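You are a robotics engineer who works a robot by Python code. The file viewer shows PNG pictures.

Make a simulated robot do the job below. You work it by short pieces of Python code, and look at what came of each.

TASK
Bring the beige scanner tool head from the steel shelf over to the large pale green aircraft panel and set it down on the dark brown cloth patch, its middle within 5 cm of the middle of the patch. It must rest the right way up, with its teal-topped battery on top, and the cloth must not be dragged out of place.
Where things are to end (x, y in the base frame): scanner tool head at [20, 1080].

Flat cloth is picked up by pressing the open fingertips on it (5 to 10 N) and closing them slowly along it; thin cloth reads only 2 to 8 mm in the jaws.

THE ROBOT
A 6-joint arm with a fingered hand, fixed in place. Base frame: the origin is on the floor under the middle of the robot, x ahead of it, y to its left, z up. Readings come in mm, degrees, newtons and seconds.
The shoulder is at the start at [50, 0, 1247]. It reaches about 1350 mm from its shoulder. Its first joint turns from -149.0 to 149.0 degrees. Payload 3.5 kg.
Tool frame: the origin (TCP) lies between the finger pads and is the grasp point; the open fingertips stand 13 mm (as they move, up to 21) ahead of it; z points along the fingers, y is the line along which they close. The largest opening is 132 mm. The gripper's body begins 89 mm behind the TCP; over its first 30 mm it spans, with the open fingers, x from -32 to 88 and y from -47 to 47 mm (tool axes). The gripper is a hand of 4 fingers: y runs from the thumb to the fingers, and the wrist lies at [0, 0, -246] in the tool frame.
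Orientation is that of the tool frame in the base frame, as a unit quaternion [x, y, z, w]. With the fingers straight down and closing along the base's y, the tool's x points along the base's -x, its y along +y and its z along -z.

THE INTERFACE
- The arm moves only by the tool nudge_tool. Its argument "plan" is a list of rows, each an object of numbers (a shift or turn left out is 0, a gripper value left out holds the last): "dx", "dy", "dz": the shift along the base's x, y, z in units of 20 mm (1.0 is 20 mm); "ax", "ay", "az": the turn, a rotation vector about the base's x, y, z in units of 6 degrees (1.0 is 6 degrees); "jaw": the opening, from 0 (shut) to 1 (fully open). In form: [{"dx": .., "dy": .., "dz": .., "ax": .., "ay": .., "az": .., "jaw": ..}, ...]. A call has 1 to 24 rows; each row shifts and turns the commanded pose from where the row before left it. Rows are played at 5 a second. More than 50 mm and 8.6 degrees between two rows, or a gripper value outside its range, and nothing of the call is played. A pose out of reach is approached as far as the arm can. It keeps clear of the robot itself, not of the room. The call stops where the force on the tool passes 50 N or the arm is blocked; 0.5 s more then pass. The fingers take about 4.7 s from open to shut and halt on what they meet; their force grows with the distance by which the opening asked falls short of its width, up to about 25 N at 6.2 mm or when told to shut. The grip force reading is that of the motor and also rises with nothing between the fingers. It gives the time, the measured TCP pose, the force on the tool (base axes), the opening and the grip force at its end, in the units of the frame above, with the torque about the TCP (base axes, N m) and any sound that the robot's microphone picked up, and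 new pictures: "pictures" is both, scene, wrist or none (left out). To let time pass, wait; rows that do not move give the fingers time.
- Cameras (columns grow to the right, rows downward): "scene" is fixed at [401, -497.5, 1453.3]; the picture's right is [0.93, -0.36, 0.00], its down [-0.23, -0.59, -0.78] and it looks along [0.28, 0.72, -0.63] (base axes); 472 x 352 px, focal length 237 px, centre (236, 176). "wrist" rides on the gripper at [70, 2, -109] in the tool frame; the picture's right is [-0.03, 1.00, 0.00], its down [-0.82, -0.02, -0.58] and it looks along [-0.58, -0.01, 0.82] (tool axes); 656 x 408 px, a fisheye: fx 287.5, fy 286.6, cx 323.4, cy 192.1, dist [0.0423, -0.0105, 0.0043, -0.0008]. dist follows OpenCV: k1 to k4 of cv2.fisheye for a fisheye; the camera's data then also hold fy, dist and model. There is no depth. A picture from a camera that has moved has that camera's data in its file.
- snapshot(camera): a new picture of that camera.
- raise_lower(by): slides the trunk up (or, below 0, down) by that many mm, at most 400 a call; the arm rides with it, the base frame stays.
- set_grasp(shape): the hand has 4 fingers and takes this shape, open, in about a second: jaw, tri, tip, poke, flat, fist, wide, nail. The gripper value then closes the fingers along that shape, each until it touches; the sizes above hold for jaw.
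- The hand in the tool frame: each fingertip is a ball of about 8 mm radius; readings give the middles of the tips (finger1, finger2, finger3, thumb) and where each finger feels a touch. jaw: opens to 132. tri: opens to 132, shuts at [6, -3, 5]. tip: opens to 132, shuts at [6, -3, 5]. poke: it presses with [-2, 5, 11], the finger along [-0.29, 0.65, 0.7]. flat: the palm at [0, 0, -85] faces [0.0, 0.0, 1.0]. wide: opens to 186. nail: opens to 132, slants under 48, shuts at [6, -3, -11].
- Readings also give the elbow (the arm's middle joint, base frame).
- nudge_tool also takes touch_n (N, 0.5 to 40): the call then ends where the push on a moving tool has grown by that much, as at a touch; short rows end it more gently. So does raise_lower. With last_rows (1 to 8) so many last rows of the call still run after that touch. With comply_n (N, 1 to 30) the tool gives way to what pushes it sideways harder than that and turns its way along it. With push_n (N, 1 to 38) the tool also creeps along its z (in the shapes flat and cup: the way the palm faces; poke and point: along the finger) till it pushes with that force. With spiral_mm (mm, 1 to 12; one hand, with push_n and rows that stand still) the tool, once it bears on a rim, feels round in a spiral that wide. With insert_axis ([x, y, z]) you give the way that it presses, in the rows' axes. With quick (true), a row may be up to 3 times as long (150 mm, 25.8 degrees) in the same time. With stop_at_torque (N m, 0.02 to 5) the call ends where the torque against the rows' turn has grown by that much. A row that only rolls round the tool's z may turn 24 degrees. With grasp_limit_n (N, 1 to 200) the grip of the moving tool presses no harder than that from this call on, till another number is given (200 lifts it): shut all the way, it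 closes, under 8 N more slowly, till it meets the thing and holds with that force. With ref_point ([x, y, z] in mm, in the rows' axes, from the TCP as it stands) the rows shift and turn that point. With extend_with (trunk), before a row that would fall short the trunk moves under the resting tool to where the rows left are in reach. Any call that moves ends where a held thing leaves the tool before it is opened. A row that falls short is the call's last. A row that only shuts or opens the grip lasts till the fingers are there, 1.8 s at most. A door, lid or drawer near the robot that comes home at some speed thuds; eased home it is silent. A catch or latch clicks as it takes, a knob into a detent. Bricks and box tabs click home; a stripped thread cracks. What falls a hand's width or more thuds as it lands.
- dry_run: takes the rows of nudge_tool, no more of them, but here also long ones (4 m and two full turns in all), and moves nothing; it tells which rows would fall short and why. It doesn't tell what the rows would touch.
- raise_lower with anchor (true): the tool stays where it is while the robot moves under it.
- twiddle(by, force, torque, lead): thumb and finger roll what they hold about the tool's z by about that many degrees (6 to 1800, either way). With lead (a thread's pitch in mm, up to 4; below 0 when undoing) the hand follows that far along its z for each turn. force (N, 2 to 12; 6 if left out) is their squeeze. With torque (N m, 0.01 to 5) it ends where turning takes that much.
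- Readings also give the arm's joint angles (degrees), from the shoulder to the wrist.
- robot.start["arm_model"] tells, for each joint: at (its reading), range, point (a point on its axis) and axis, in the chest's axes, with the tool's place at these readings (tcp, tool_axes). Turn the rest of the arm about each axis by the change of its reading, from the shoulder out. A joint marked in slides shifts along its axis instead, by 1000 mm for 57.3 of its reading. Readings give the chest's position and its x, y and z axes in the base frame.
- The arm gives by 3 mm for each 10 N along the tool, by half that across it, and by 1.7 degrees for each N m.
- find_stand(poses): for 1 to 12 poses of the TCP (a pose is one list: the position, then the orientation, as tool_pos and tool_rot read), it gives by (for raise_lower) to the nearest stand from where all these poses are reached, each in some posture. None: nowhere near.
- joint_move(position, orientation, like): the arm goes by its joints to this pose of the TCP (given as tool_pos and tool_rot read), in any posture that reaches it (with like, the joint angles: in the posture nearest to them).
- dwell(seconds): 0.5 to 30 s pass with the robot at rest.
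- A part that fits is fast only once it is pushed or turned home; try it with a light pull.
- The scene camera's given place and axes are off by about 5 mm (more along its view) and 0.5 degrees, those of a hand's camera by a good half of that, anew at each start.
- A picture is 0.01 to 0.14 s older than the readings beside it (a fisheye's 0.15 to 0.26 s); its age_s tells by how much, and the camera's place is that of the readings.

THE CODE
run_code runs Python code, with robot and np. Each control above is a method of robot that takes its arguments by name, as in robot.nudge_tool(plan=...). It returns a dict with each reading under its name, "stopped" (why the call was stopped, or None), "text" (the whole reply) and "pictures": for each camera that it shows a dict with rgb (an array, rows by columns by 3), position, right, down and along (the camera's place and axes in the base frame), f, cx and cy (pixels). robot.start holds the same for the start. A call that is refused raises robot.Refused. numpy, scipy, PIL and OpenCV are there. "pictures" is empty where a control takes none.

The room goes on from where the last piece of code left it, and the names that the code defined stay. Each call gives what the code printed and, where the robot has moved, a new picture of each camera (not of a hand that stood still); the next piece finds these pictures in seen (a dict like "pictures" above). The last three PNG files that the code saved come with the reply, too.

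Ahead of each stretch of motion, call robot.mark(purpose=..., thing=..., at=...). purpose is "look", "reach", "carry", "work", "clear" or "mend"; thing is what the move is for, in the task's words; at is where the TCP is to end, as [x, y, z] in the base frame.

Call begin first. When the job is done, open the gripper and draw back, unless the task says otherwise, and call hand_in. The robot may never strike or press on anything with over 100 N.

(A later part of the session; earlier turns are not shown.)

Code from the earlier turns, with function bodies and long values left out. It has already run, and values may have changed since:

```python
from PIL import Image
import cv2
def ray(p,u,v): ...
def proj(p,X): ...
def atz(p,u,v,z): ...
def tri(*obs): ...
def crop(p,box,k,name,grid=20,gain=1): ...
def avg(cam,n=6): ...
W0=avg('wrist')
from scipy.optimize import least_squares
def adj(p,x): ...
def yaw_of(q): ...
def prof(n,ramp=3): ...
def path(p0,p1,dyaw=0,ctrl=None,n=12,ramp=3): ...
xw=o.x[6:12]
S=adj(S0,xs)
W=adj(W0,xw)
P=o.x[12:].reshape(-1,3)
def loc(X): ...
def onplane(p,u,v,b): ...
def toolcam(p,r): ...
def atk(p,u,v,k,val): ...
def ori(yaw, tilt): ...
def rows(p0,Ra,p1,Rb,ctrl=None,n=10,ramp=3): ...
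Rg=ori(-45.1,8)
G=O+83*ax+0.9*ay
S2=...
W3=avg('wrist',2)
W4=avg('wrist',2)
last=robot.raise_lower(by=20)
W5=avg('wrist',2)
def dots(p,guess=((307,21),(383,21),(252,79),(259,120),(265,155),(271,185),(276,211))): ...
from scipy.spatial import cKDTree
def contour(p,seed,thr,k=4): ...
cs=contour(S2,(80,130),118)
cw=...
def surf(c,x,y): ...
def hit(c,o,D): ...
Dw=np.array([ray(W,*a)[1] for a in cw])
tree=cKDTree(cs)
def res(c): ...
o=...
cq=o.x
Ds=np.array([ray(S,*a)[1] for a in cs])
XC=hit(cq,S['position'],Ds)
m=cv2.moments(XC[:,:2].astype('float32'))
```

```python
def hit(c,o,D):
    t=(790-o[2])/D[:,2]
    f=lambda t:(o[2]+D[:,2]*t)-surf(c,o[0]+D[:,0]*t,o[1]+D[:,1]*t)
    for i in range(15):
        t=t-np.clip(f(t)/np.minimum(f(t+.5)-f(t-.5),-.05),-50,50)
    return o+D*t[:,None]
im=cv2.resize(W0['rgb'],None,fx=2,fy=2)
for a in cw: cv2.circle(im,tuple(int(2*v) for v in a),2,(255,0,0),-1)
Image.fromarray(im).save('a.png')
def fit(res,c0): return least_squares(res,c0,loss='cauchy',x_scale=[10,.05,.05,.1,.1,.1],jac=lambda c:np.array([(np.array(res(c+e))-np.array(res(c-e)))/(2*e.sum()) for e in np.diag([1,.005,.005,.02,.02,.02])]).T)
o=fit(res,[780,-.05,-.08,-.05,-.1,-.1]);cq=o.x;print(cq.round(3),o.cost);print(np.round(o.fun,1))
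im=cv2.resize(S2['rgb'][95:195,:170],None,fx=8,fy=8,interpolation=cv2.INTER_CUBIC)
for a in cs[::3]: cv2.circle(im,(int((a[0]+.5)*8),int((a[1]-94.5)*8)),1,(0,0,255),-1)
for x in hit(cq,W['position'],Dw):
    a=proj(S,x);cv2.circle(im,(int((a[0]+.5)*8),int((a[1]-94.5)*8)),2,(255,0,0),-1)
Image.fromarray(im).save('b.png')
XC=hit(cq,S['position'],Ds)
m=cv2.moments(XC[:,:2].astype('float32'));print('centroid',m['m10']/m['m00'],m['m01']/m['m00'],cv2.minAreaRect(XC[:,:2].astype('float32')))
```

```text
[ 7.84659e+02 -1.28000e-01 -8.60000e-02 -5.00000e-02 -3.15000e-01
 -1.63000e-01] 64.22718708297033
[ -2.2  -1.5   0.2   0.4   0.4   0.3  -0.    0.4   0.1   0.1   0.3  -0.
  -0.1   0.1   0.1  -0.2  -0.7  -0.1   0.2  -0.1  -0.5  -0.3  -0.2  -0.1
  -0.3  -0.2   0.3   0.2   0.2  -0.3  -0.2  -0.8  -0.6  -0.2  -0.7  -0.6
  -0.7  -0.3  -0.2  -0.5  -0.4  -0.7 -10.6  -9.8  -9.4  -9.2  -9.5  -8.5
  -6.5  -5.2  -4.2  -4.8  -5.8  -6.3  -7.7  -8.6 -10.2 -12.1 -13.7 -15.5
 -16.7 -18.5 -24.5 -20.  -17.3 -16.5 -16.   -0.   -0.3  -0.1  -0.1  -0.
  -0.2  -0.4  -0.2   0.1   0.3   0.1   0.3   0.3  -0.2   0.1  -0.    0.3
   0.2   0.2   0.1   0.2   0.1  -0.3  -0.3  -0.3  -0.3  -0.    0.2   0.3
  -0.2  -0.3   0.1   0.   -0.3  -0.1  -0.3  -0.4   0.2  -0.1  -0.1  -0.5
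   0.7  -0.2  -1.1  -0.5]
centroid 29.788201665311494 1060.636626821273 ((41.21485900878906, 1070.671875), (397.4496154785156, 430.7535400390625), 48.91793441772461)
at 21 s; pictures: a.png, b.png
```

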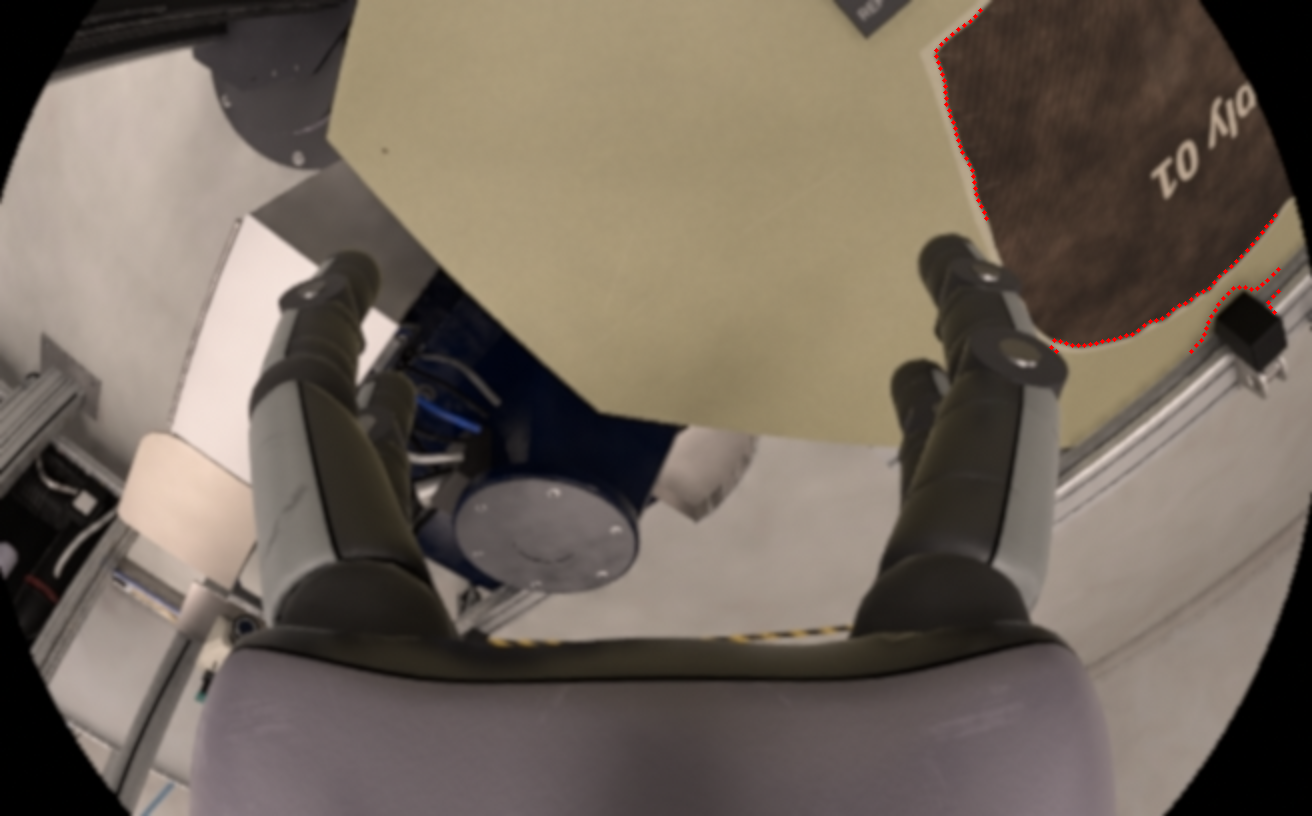

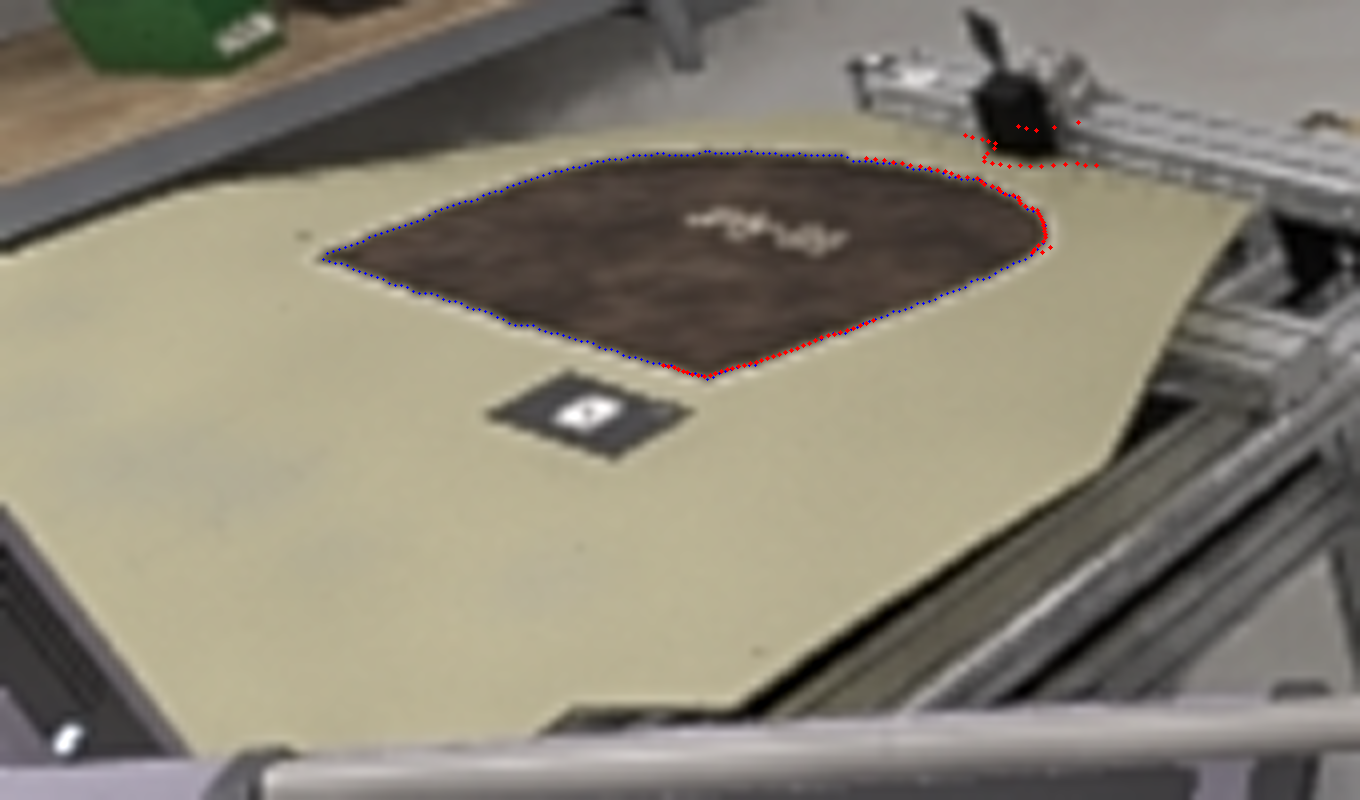

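```python
keep=np.abs(o.fun[:len(cw)])<1.2;Dk=Dw[keep]
def surf(c,x,y):
    th=np.radians(c[4]);a=(x-20)*np.cos(th)+(y-1080)*np.sin(th);b=-(x-20)*np.sin(th)+(y-1080)*np.cos(th)
    return c[0]+c[1]*a+c[2]*b+c[3]*a*a/1000+c[5]*b*b/1000
for sb in (.002,.03):
    def res(c):
        X=hit(c,W['position'],Dk);r=[cv2.pointPolygonTest(cs.astype('float32'),tuple(map(float,proj(S,x))),True)/.5 for x in X]
        return r+[(surf(c,*p[:2])-p[2])/1.5 for p in P[:5]]+[c[2]/sb,(c[4]-47)/5,c[5]/sb/3]
    o2=least_squares(res,[777,-.15,0,-.38,47,0],x_scale=[10,.05,.05,.1,5,.1],jac=lambda c:np.array([(np.array(res(c+e))-np.array(res(c-e)))/(2*e.sum()) for e in np.diag([1,.005,.005,.02,1,.02])]).T);cq=o2.x;print(cq.round(3),o2.cost,o2.fun[-8:].round(1))
    XC=hit(cq,S['position'],Ds)
    m=cv2.moments(XC[:,:2].astype('float32'));print('centroid',m['m10']/m['m00'],m['m01']/m['m00'],cv2.minAreaRect(XC[:,:2].astype('float32')))
    print(XC[::40].round().tolist())
    if sb<.01: cq0=cq
```

```text
[ 7.80635e+02 -1.36000e-01  1.00000e-03 -3.26000e-01  4.77450e+01
 -6.00000e-03] 5.722804463955282 [ 0.   0.2  0.9 -1.1  0.2  0.5  0.1 -1. ]
centroid 21.93551442623534 1078.8086686832517 ((33.695335388183594, 1089.551025390625), (398.3207702636719, 471.6289978027344), 46.35617446899414)
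[[-27.0, 1311.0, 755.0], [-82.0, 1289.0, 766.0], [-132.0, 1251.0, 777.0], [-177.0, 1197.0, 786.0], [-220.0, 1146.0, 792.0], [-238.0, 1093.0, 794.0], [-172.0, 1019.0, 794.0], [-111.0, 958.0, 795.0], [-53.0, 900.0, 795.0], [3.0, 848.0, 794.0], [54.0, 823.0, 794.0], [102.0, 847.0, 792.0], [152.0, 882.0, 787.0], [203.0, 931.0, 778.0], [247.0, 1050.0, 757.0], [186.0, 1209.0, 738.0], [121.0, 1267.0, 739.0], [56.0, 1295.0, 745.0], [-5.0, 1303.0, 753.0]]
[ 7.80487e+02 -1.39000e-01  2.00000e-03 -3.12000e-01  4.90590e+01
 -1.50000e-02] 4.1632832887072455 [ 0.   0.1 -0.2 -0.8  0.5  0.1  0.4 -0.2]
centroid 21.048585161413456 1080.4033114107863 ((31.8189697265625, 1090.68017578125), (399.2878723144531, 475.0382385253906), 46.45488357543945)
[[-28.0, 1316.0, 753.0], [-84.0, 1294.0, 764.0], [-134.0, 1255.0, 776.0], [-178.0, 1199.0, 785.0], [-220.0, 1147.0, 792.0], [-237.0, 1092.0, 795.0], [-171.0, 1017.0, 795.0], [-110.0, 956.0, 795.0], [-52.0, 898.0, 795.0], [3.0, 846.0, 795.0], [55.0, 823.0, 794.0], [102.0, 847.0, 792.0], [151.0, 883.0, 787.0], [203.0, 931.0, 778.0], [247.0, 1050.0, 757.0], [186.0, 1209.0, 738.0], [120.0, 1269.0, 738.0], [56.0, 1299.0, 743.0], [-6.0, 1308.0, 751.0]]
at 21 s; pictures: none, as the robot has not moved
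```

```python
E=np.array([25,1086.]);Mid=(G[:2]+E)/2;Rmid=ori(1.5,5);Re=ori(48,0.2)
pl1=rows(G,Rg,Mid,Rmid,n=24,ramp=3);pl2=rows(Mid,Rmid,E,Re,n=24,ramp=3)
def tot(pl): return {k:sum(r[k] for r in pl) for k in pl[0]}
al=pl1+pl2
d=robot.dry_run(plan=[tot(al[i:i+2]) for i in range(0,48,2)])['text'];print(d)
def ok(r):
    w=robot.snapshot(camera='wrist')['pictures']['wrist'];e=np.abs(dots(w)-dots(W5)).max()
    print(r['t'],r['tool_pos'],r['contact_force'],r['wrist_torque'],r['grip_width'],r['stopped'],'slip px',e.round(1));return not r['stopped'] and e<7 and r['contact_force'][2]<-15
if d.startswith('every'):
    robot.mark(purpose='carry',thing='scanner tool head',at=[25,1086,858])
    last=robot.raise_lower(by=228)
    if ok(last):
        last=robot.nudge_tool(plan=pl1)
        if ok(last):
            last=robot.nudge_tool(plan=pl2);ok(last)
print(last['text'])
S6=avg('scene',3);W6=avg('wrist',2);r6=last;crop(S6,(0,50,170,170),8,'a.png',10)
```

```text
len 856.0 max step 40.8
len 856.0 max step 40.8
every row is in reach
fingertips at the last pose, as now bent (base frame): [[-37.0, 1117.0, 707.0], [-13.0, 1144.0, 707.0], [85.0, 1056.0, 707.0], [60.0, 1028.0, 707.0]]
23.9 [1047.7, -287.4, 946.0] [-0.3, 0.9, -19.9] [0.0, 0.06, 0.0] 118.5 None slip px 0.3
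29.5 [537.2, 401.1, 946.4] [-0.5, 0.1, -20.1] [0.01, 0.01, 0.0] 118.5 None slip px 1.0
34.8 [25.6, 1087.4, 943.4] [0.3, 0.3, -19.8] [0.01, -0.01, -0.01] 118.5 None slip px 1.4
t: 34.8
tool_pos: [25.6, 1087.4, 943.4]
tool_rot: [-0.405, 0.914, 0.001, 0.005]
contact_force: [0.3, 0.3, -19.8]
wrist_torque: [0.01, -0.01, -0.01]
grip_width: 118.5
gripper_force: 25.2
shape: jaw
fingertips: [[17.8, 67.6, 5.3], [-17.7, 66.9, 6.2], [-18.1, -64.9, 5.8], [17.7, -65.0, 5.8]]
touch: [[18.1, 61.8, 4.3], [-18.5, 61.6, 5.5], [-18.9, -60.4, 6.3], [18.1, -60.2, 3.1]]
joint angles: [-91.4, 0.0, 17.5, 17.1, -0.4, -89.6, -46.5]
elbow: [24.5, 984.8, 1192.2]
joints allow a turn about the tool's z of: [210.0, -120.0]
trunk travel left (down, up): [-852.0, 118.0]
chest position: [0.3, 2.1, 1192.3]
chest axes: [[1.0, 0.0, 0.0], [0.0, 1.0, -0.002], [0.0, 0.002, 1.0]]
at 35 s; pictures: scene, wrist, a.png
```

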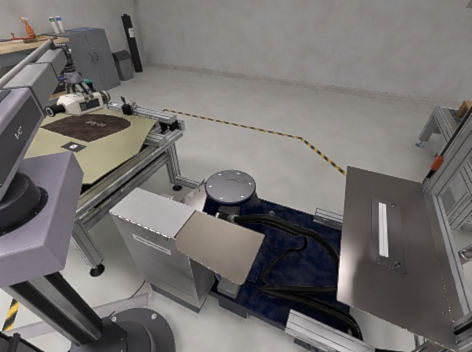

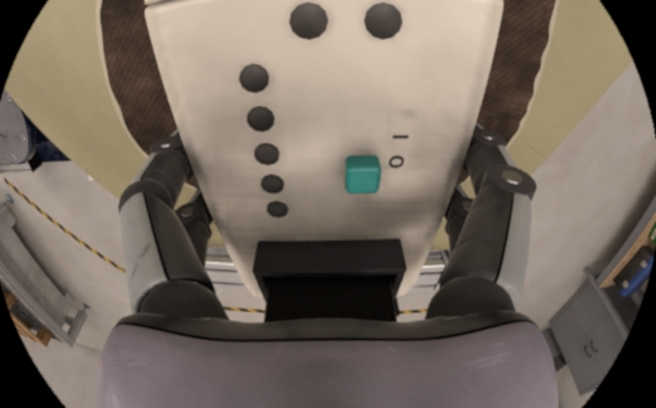

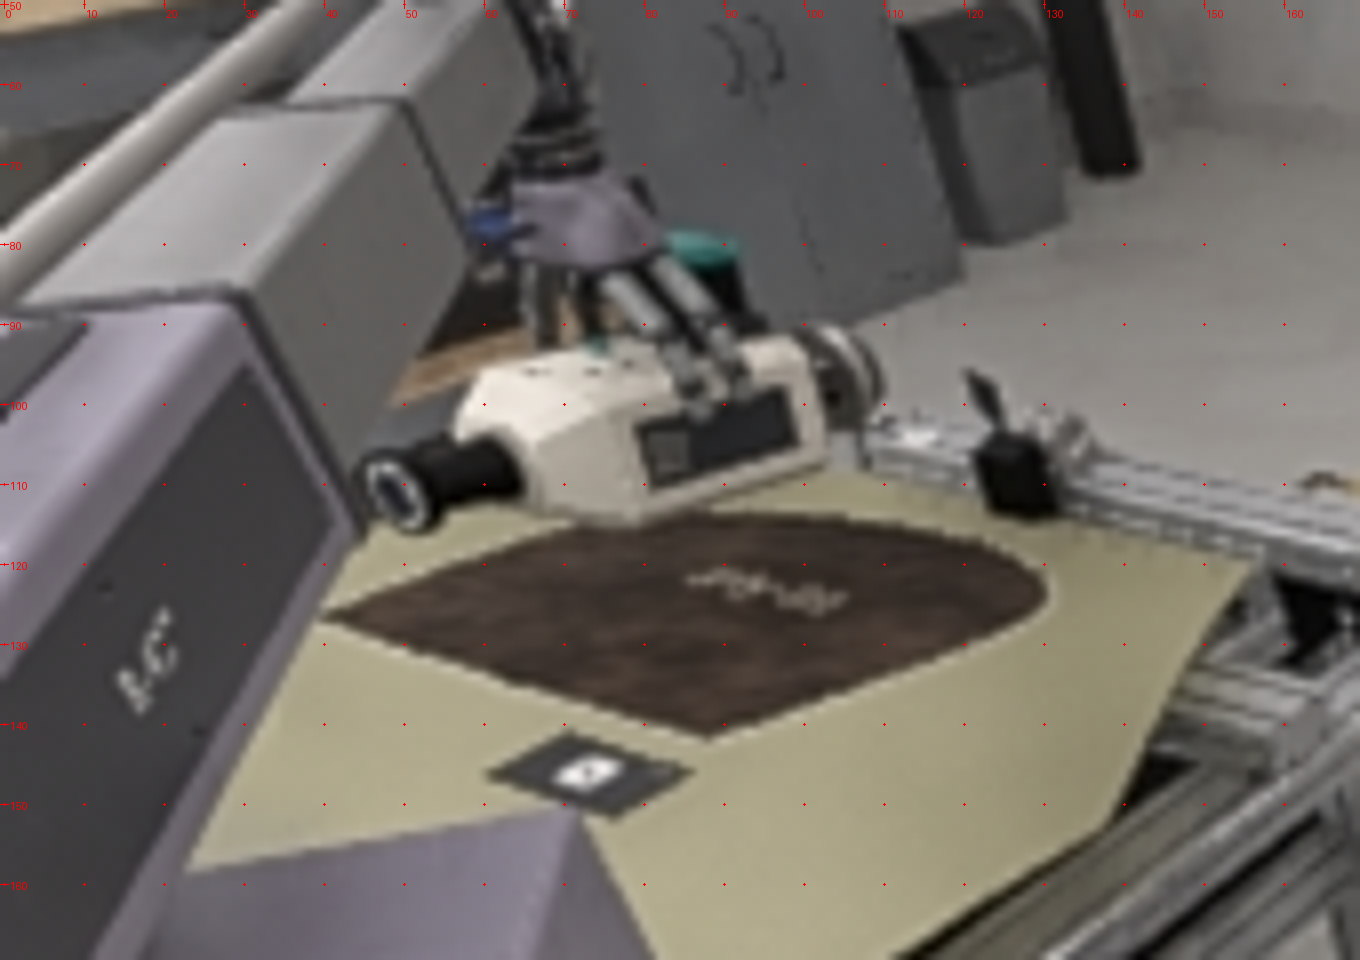

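```python
robot.mark(purpose='carry',thing='scanner tool head',at=[25,1086,858])
last=robot.raise_lower(by=-96,touch_n=7);print(last['text'])
S7=avg('scene',3);W7=avg('wrist',2);crop(S7,(0,50,170,170),8,'a.png',10);print((dots(W7)-dots(W6)).round(1).tolist())
```

```text
t: 40.5
tool_pos: [25.9, 1087.4, 866.3]
tool_rot: [-0.405, 0.914, 0.001, 0.005]
contact_force: [-0.1, 0.9, -20.3]
wrist_torque: [-0.02, -0.05, -0.03]
grip_width: 118.0
gripper_force: 25.0
shape: jaw
fingertips: [[17.8, 67.6, 5.3], [-17.7, 66.9, 6.2], [-18.1, -64.9, 5.8], [17.7, -65.0, 5.8]]
touch: [[17.7, 62.1, 4.3], [-17.6, 62.3, 5.0], [-18.0, -60.0, 5.0], [17.9, -59.9, 2.3]]
joint angles: [-91.4, 0.0, 17.5, 17.1, -0.4, -89.6, -46.4]
elbow: [27.8, 984.5, 1111.0]
trunk travel left (down, up): [-775.0, 195.0]
chest position: [-0.5, 1.9, 1116.4]
chest axes: [[1.0, 0.0, -0.0001], [0.0, 1.0, -0.0021], [0.0001, 0.0021, 1.0]]
stopped: the force on the tool changed by as much as was asked; the commanded pose is now the measured one
[[0.1, 0.3], [0.1, 0.3], [-0.1, 0.2], [-0.1, 0.1], [-0.1, 0.2], [-0.1, 0.2], [0.0, 0.0]]
at 40 s; pictures: scene, wrist, a.png
```

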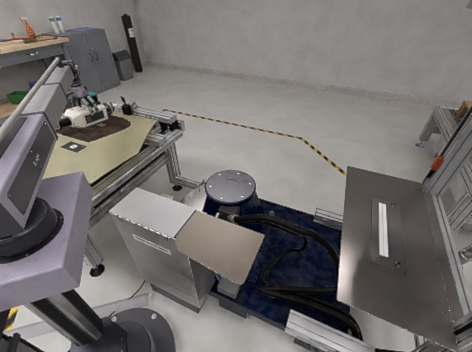

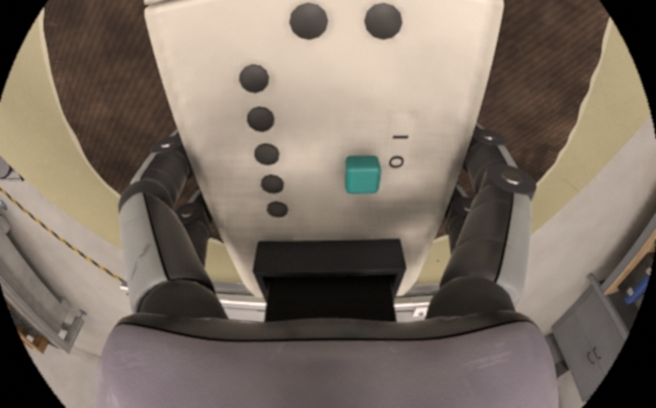

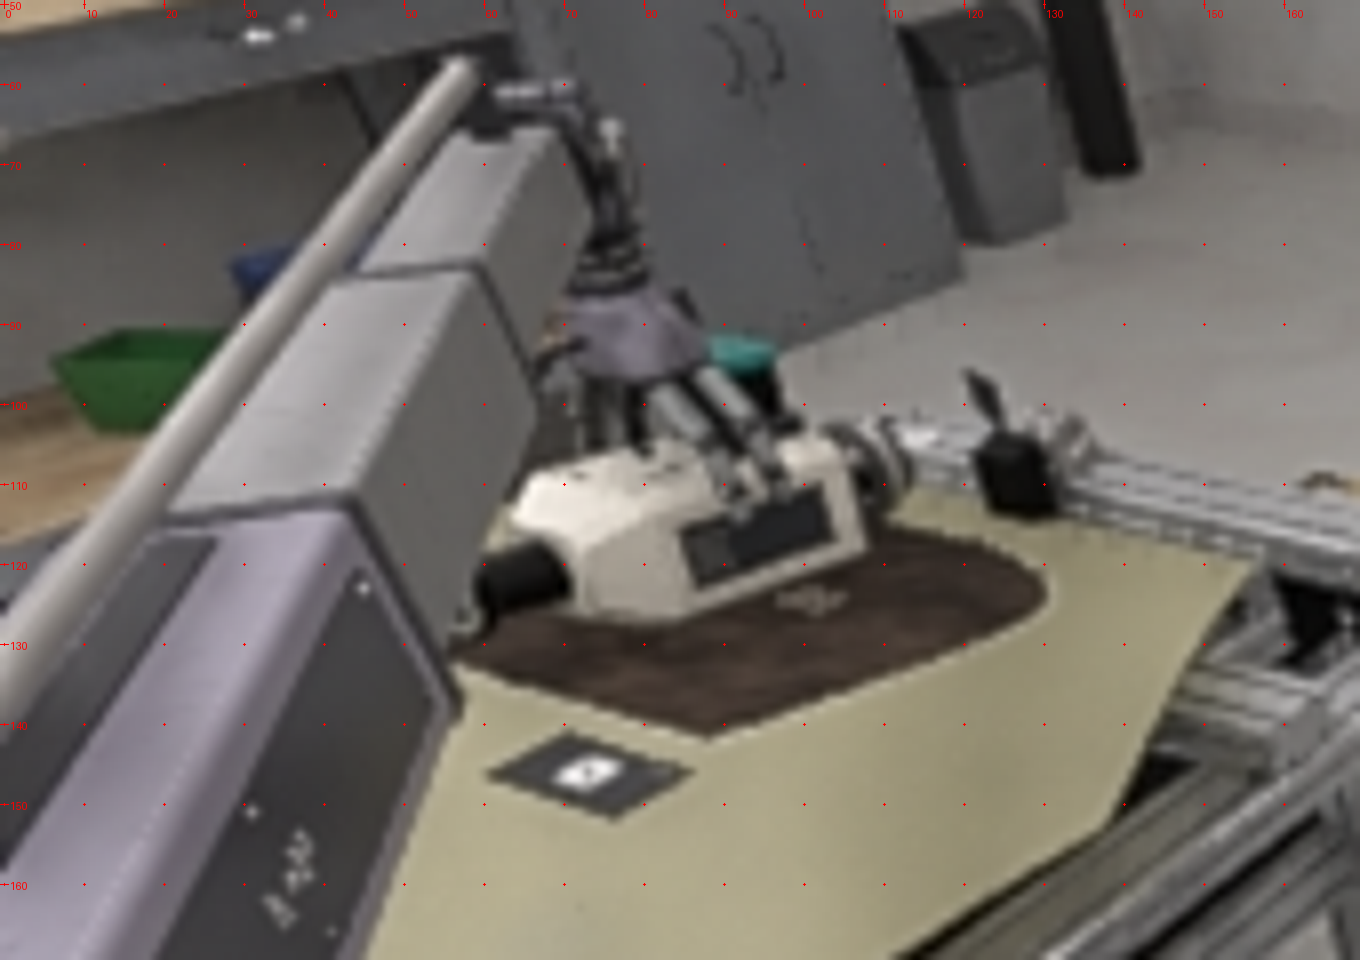

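```python
last=robot.raise_lower(by=-4);print(last['text'])
W8=avg('wrist',2);print((dots(W8)-dots(W6)).round(1).tolist())
```

```text
t: 41.5
tool_pos: [26.4, 1087.4, 862.1]
tool_rot: [-0.405, 0.914, 0.001, 0.005]
contact_force: [-0.8, -0.4, -18.7]
wrist_torque: [-0.01, -0.02, 0.02]
grip_width: 118.0
gripper_force: 25.5
shape: jaw
fingertips: [[17.8, 67.6, 5.3], [-17.7, 66.9, 6.2], [-18.1, -64.9, 5.8], [17.7, -65.0, 5.8]]
touch: [[17.5, 62.7, 4.2], [-18.0, 61.1, 4.5], [-18.1, -60.5, 6.6], [17.8, -60.1, 2.8]]
joint angles: [-91.4, 0.0, 17.5, 17.1, -0.4, -89.6, -46.4]
elbow: [24.9, 984.4, 1109.2]
trunk travel left (down, up): [-771.0, 199.0]
chest position: [0.3, 2.3, 1110.7]
chest axes: [[1.0, 0.0, 0.0], [0.0, 1.0, -0.0019], [0.0, 0.0019, 1.0]]
[[0.1, 0.1], [0.0, 0.1], [-0.1, 0.1], [0.0, 0.0], [-0.1, 0.0], [0.0, 0.0], [0.0, 0.0]]
at 42 s; pictures: scene, wrist
```

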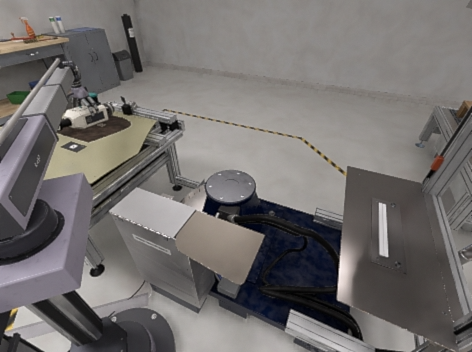

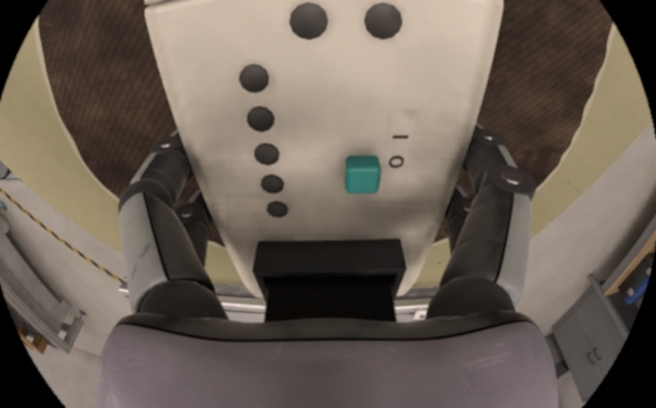

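```python
last=robot.raise_lower(by=-4);print(last['text'])
W8=avg('wrist',2);print((dots(W8)-dots(W6)).round(1).tolist())
```

```text
t: 42.5
tool_pos: [27.0, 1088.0, 860.2]
tool_rot: [-0.405, 0.914, 0.003, 0.004]
contact_force: [-0.3, 3.0, 3.0]
wrist_torque: [-0.02, 0.07, 0.02]
grip_width: 117.9
gripper_force: 25.4
shape: jaw
fingertips: [[17.8, 67.6, 5.3], [-17.7, 66.9, 6.2], [-18.1, -64.9, 5.8], [17.7, -65.0, 5.8]]
touch: [[17.6, 61.9, 4.1], [-18.4, 61.7, 4.3], [-18.2, -60.4, 5.9], [18.0, -59.5, 1.8]]
joint angles: [-91.3, 0.0, 17.5, 17.2, -0.3, -89.5, -46.5]
elbow: [27.5, 983.9, 1106.5]
trunk travel left (down, up): [-767.0, 203.0]
chest position: [0.8, 0.0, 1106.4]
chest axes: [[1.0, 0.0, 0.0], [0.0, 1.0, 0.0001], [0.0, -0.0001, 1.0]]
[[0.3, 0.3], [0.7, 0.3], [-0.2, 0.6], [0.0, 0.7], [-0.2, 0.9], [0.0, 0.9], [-0.1, 1.1]]
at 43 s; pictures: scene, wrist
```

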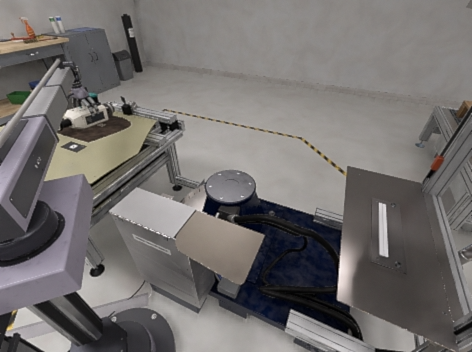

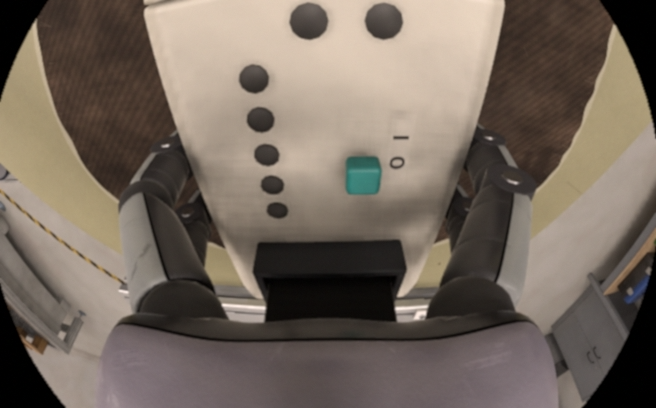

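```python
robot.mark(purpose='clear',thing='scanner tool head',at=[27,1088,1030])
last=robot.nudge_tool(plan=[{'jaw':1}]);print(last['text'])
W9=avg('wrist',2);e=dots(W9)-dots(W8);print(e.round(1).tolist())
if last['grip_width']>129 and np.abs(e).max()<12 and not last.get('touch'):
    last=robot.raise_lower(by=170);print(last['text'])
    W10=avg('wrist',3);S10=avg('scene',5);crop(S10,(0,50,170,170),8,'a.png',10);crop(W10,(0,0,656,408),2,'b.png',40)
```

```text
t: 44.5
tool_pos: [26.7, 1088.0, 860.1]
tool_rot: [-0.405, 0.914, 0.002, 0.004]
contact_force: [-0.3, 0.6, 0.4]
mean force: [0.24, 0.91, -4.06]
wrist_torque: [0.02, 0.02, 0.01]
grip_width: 131.9
gripper_force: 0.1
shape: jaw
fingertips: [[17.9, 74.9, 4.5], [-18.2, 74.0, 4.6], [-18.7, -74.1, 5.7], [17.8, -74.0, 5.8]]
touch: [[19.3, 60.8, -16.3], -, -, -]
joint angles: [-91.3, 0.0, 17.5, 17.2, -0.3, -89.6, -46.4]
elbow: [27.5, 983.9, 1106.5]
joints allow a turn about the tool's z of: [210.0, -120.0]
trunk travel left (down, up): [-772.0, 198.0]
chest position: [0.8, 0.1, 1106.4]
chest axes: [[1.0, 0.0, 0.0], [0.0, 1.0, 0.0], [0.0, 0.0, 1.0]]
[[1.0, 6.6], [0.8, 6.4], [1.3, 5.9], [1.3, 5.3], [1.5, 4.6], [1.2, 3.9], [1.7, 3.2]]
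at 45 s; pictures: scene, wrist
```

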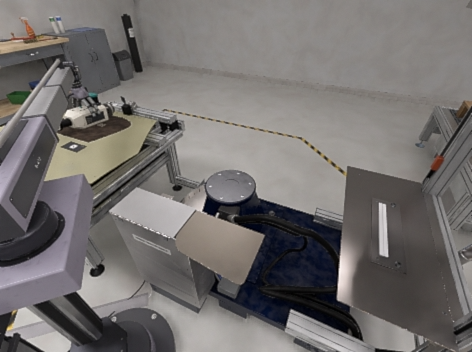

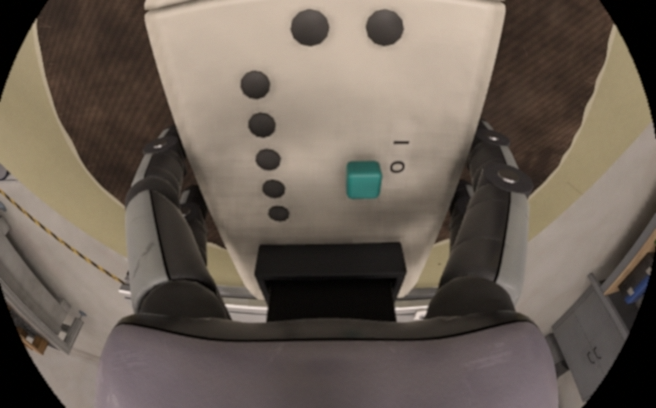

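```python
last=robot.raise_lower(by=170);print(last['text'])
W10=avg('wrist',3);S10=avg('scene',5);crop(S10,(0,50,170,170),8,'a.png',10);crop(W10,(0,0,656,408),2,'b.png',40)
```

```text
t: 47.0
tool_pos: [26.1, 1086.8, 1029.7]
tool_rot: [-0.405, 0.914, 0.001, 0.004]
contact_force: [0.6, 0.3, -0.6]
wrist_torque: [-0.03, -0.01, 0.0]
grip_width: 131.9
gripper_force: 0.0
shape: jaw
fingertips: [[18.9, 73.8, 4.4], [-18.2, 74.0, 4.6], [-18.4, -73.8, 4.7], [17.8, -74.0, 5.8]]
joint angles: [-91.3, 0.0, 17.5, 17.2, -0.3, -89.6, -46.5]
elbow: [30.2, 986.6, 1278.4]
trunk travel left (down, up): [-942.0, 28.0]
chest position: [-0.8, 0.1, 1277.8]
chest axes: [[1.0, 0.0, 0.0], [0.0, 1.0, -0.0001], [0.0, 0.0001, 1.0]]
at 47 s; pictures: scene, wrist, a.png, b.png
```

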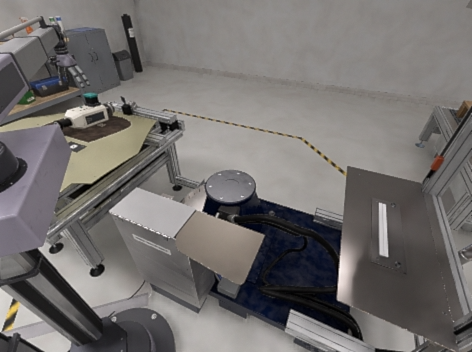

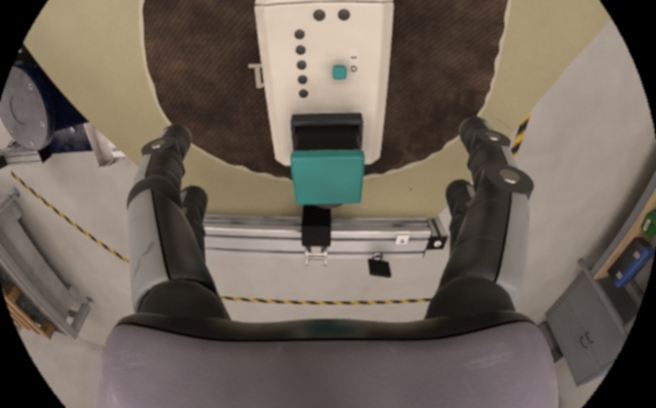

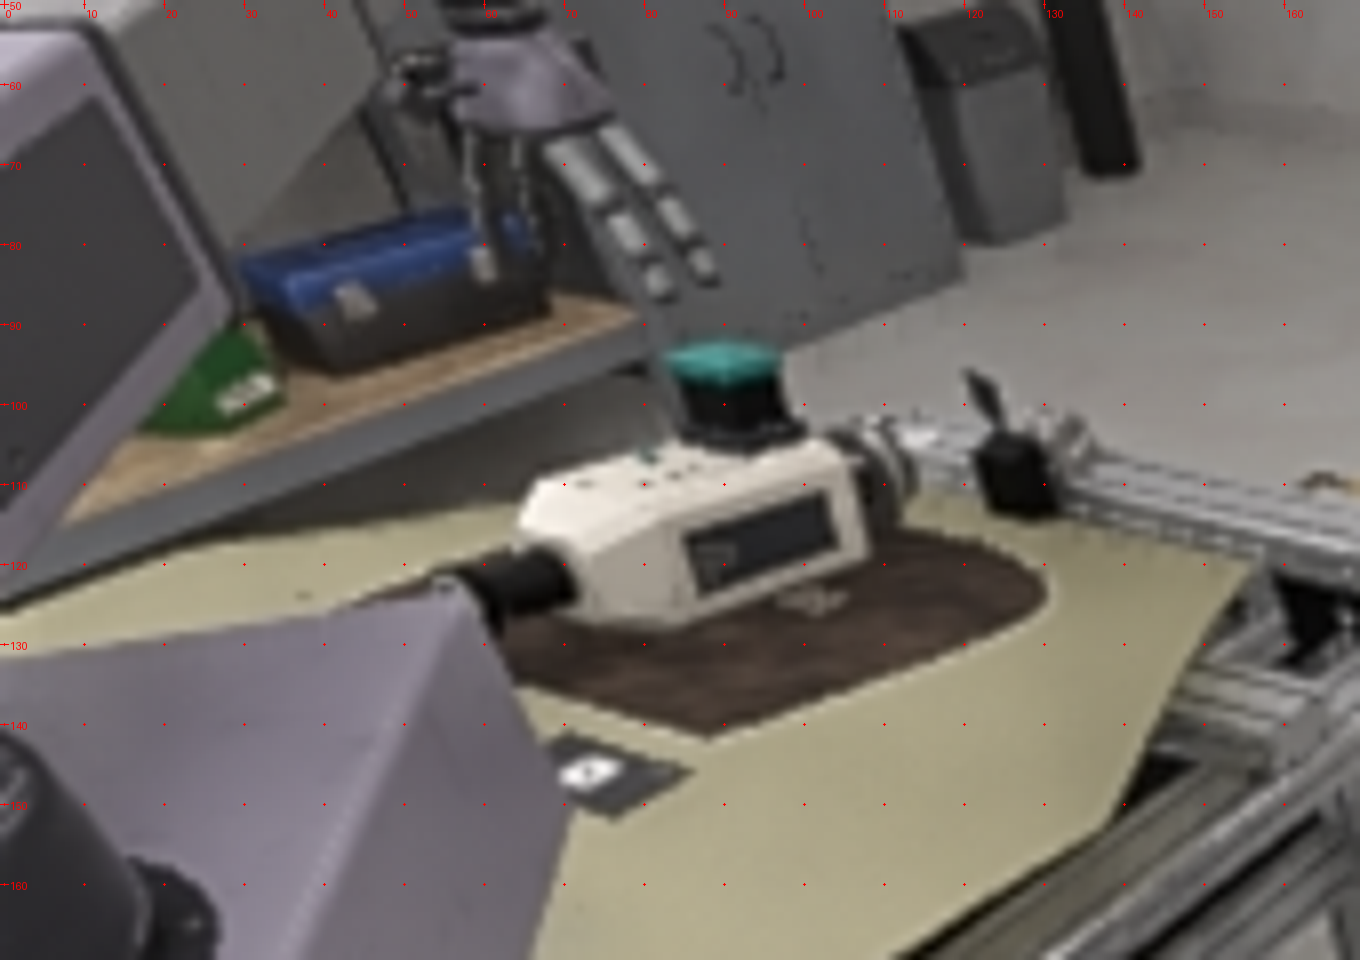

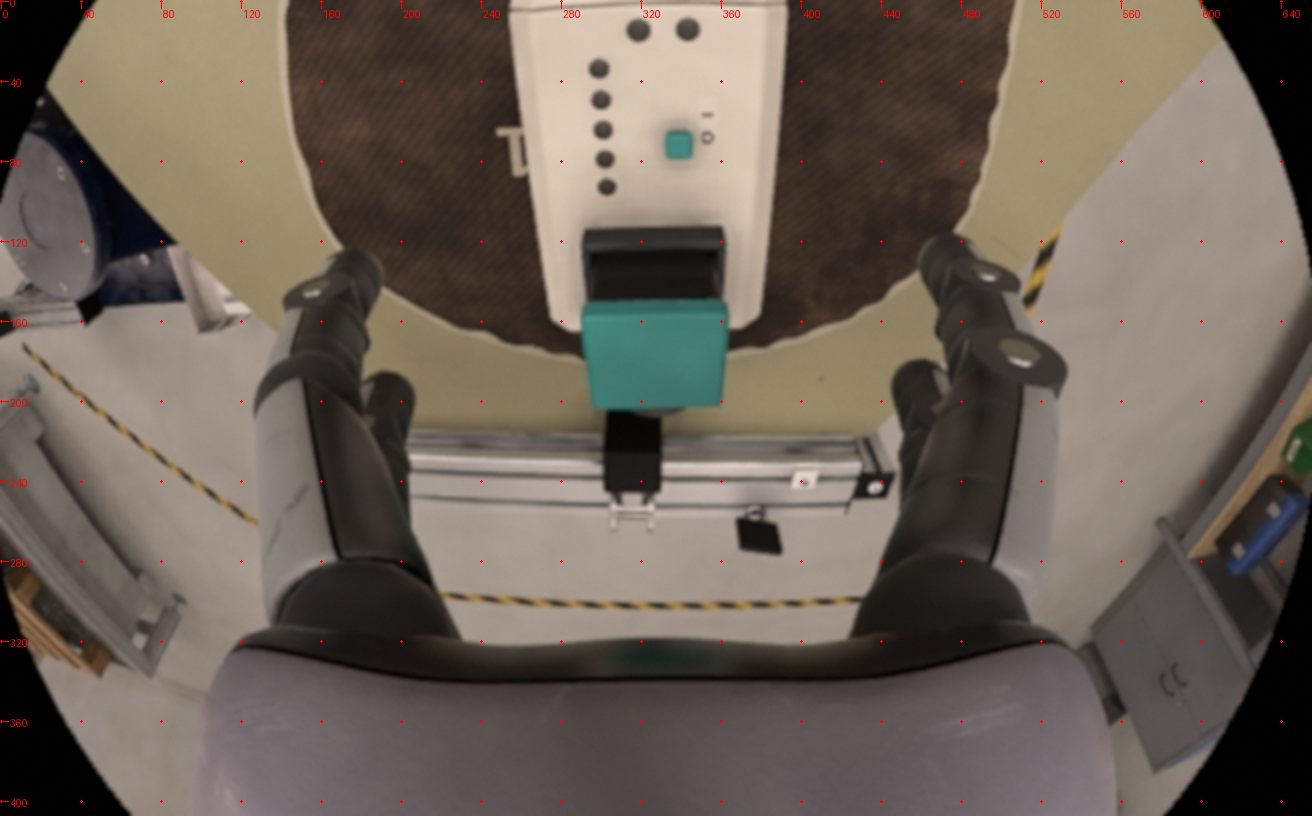

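```python
Wc=adj(W10,xw)
b,e=tri((S,80.7,106.3),(Wc,339,72.5));t,e2=tri((S,90,93.8),(Wc,327,181));print(b,e,t,e2)
d9=dots(W9);l5,e3=tri((adj(W9,xw),*d9[6]),(Wc,303,93));print('l5',l5,e3)
u=np.array([np.cos(np.radians(48)),np.sin(np.radians(48)),0]);v=np.array([-u[1],u[0],0]);sl=np.radians(8.5)
A=u*np.cos(sl)-[0,0,np.sin(sl)];N=u*np.sin(sl)+[0,0,np.cos(sl)]
for mid in (b+A*(78-61)-v*12-N*55,l5+A*(78-84.5)+v*21-N*47): print(mid.round(),np.linalg.norm(mid[:2]-[20,1080]).round(1))
c2=contour(S10,(95,133),118);c2=c2[((c2[:,0]>68)&(c2[:,1]>131))|((c2[:,0]>117)&(c2[:,1]>115.5)&(c2[:,0]<132))];c2=c2[c2[:,1]<143]
print('cloth edge shift px',np.percentile(tree.query(c2)[0],[50,90]))
Wn=avg('wrist',2);print('scanner drift px',cv2.phaseCorrelate(W10['rgb'][:200,250:400,1].astype(float),Wn['rgb'][:200,250:400,1].astype(float)))
```

```text
[   5.7 1083.8  890.8] [1.2, 1.2] [  68.8 1135.5  939. ] [0.9, 0.9]
l5 [  42.8 1077.3  880.2] [0.3, 0.3]
[  20. 1082.  834.] 2.3
[  18. 1081.  835.] 2.3
cloth edge shift px [ 29.24247542 286.77234992]
scanner drift px ((0.027037988128043366, -0.010380509534499538), 0.9885451899779902)
at 47 s; pictures: none, as the robot has not moved
```

```python
for n,(u0,v0,u1,v1) in {'near corner':(78,134,100,146),'round end':(119,117,135,131)}.items():
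    a=S2['rgb'][v0:v1,u0:u1,1];b_=S10['rgb'][v0-4:v1+4,u0-4:u1+4,1];m=cv2.matchTemplate(b_,a,cv2.TM_CCOEFF_NORMED);_,mx,_,l=cv2.minMaxLoc(m);print(n,(l[0]-4,l[1]-4),round(mx,3))
```

```text
near corner (0, 0) 1.0
round end (0, 0) 0.995
at 47 s; pictures: none, as the robot has not moved
```

Request:
hand_in()

```text
Handed in.
```

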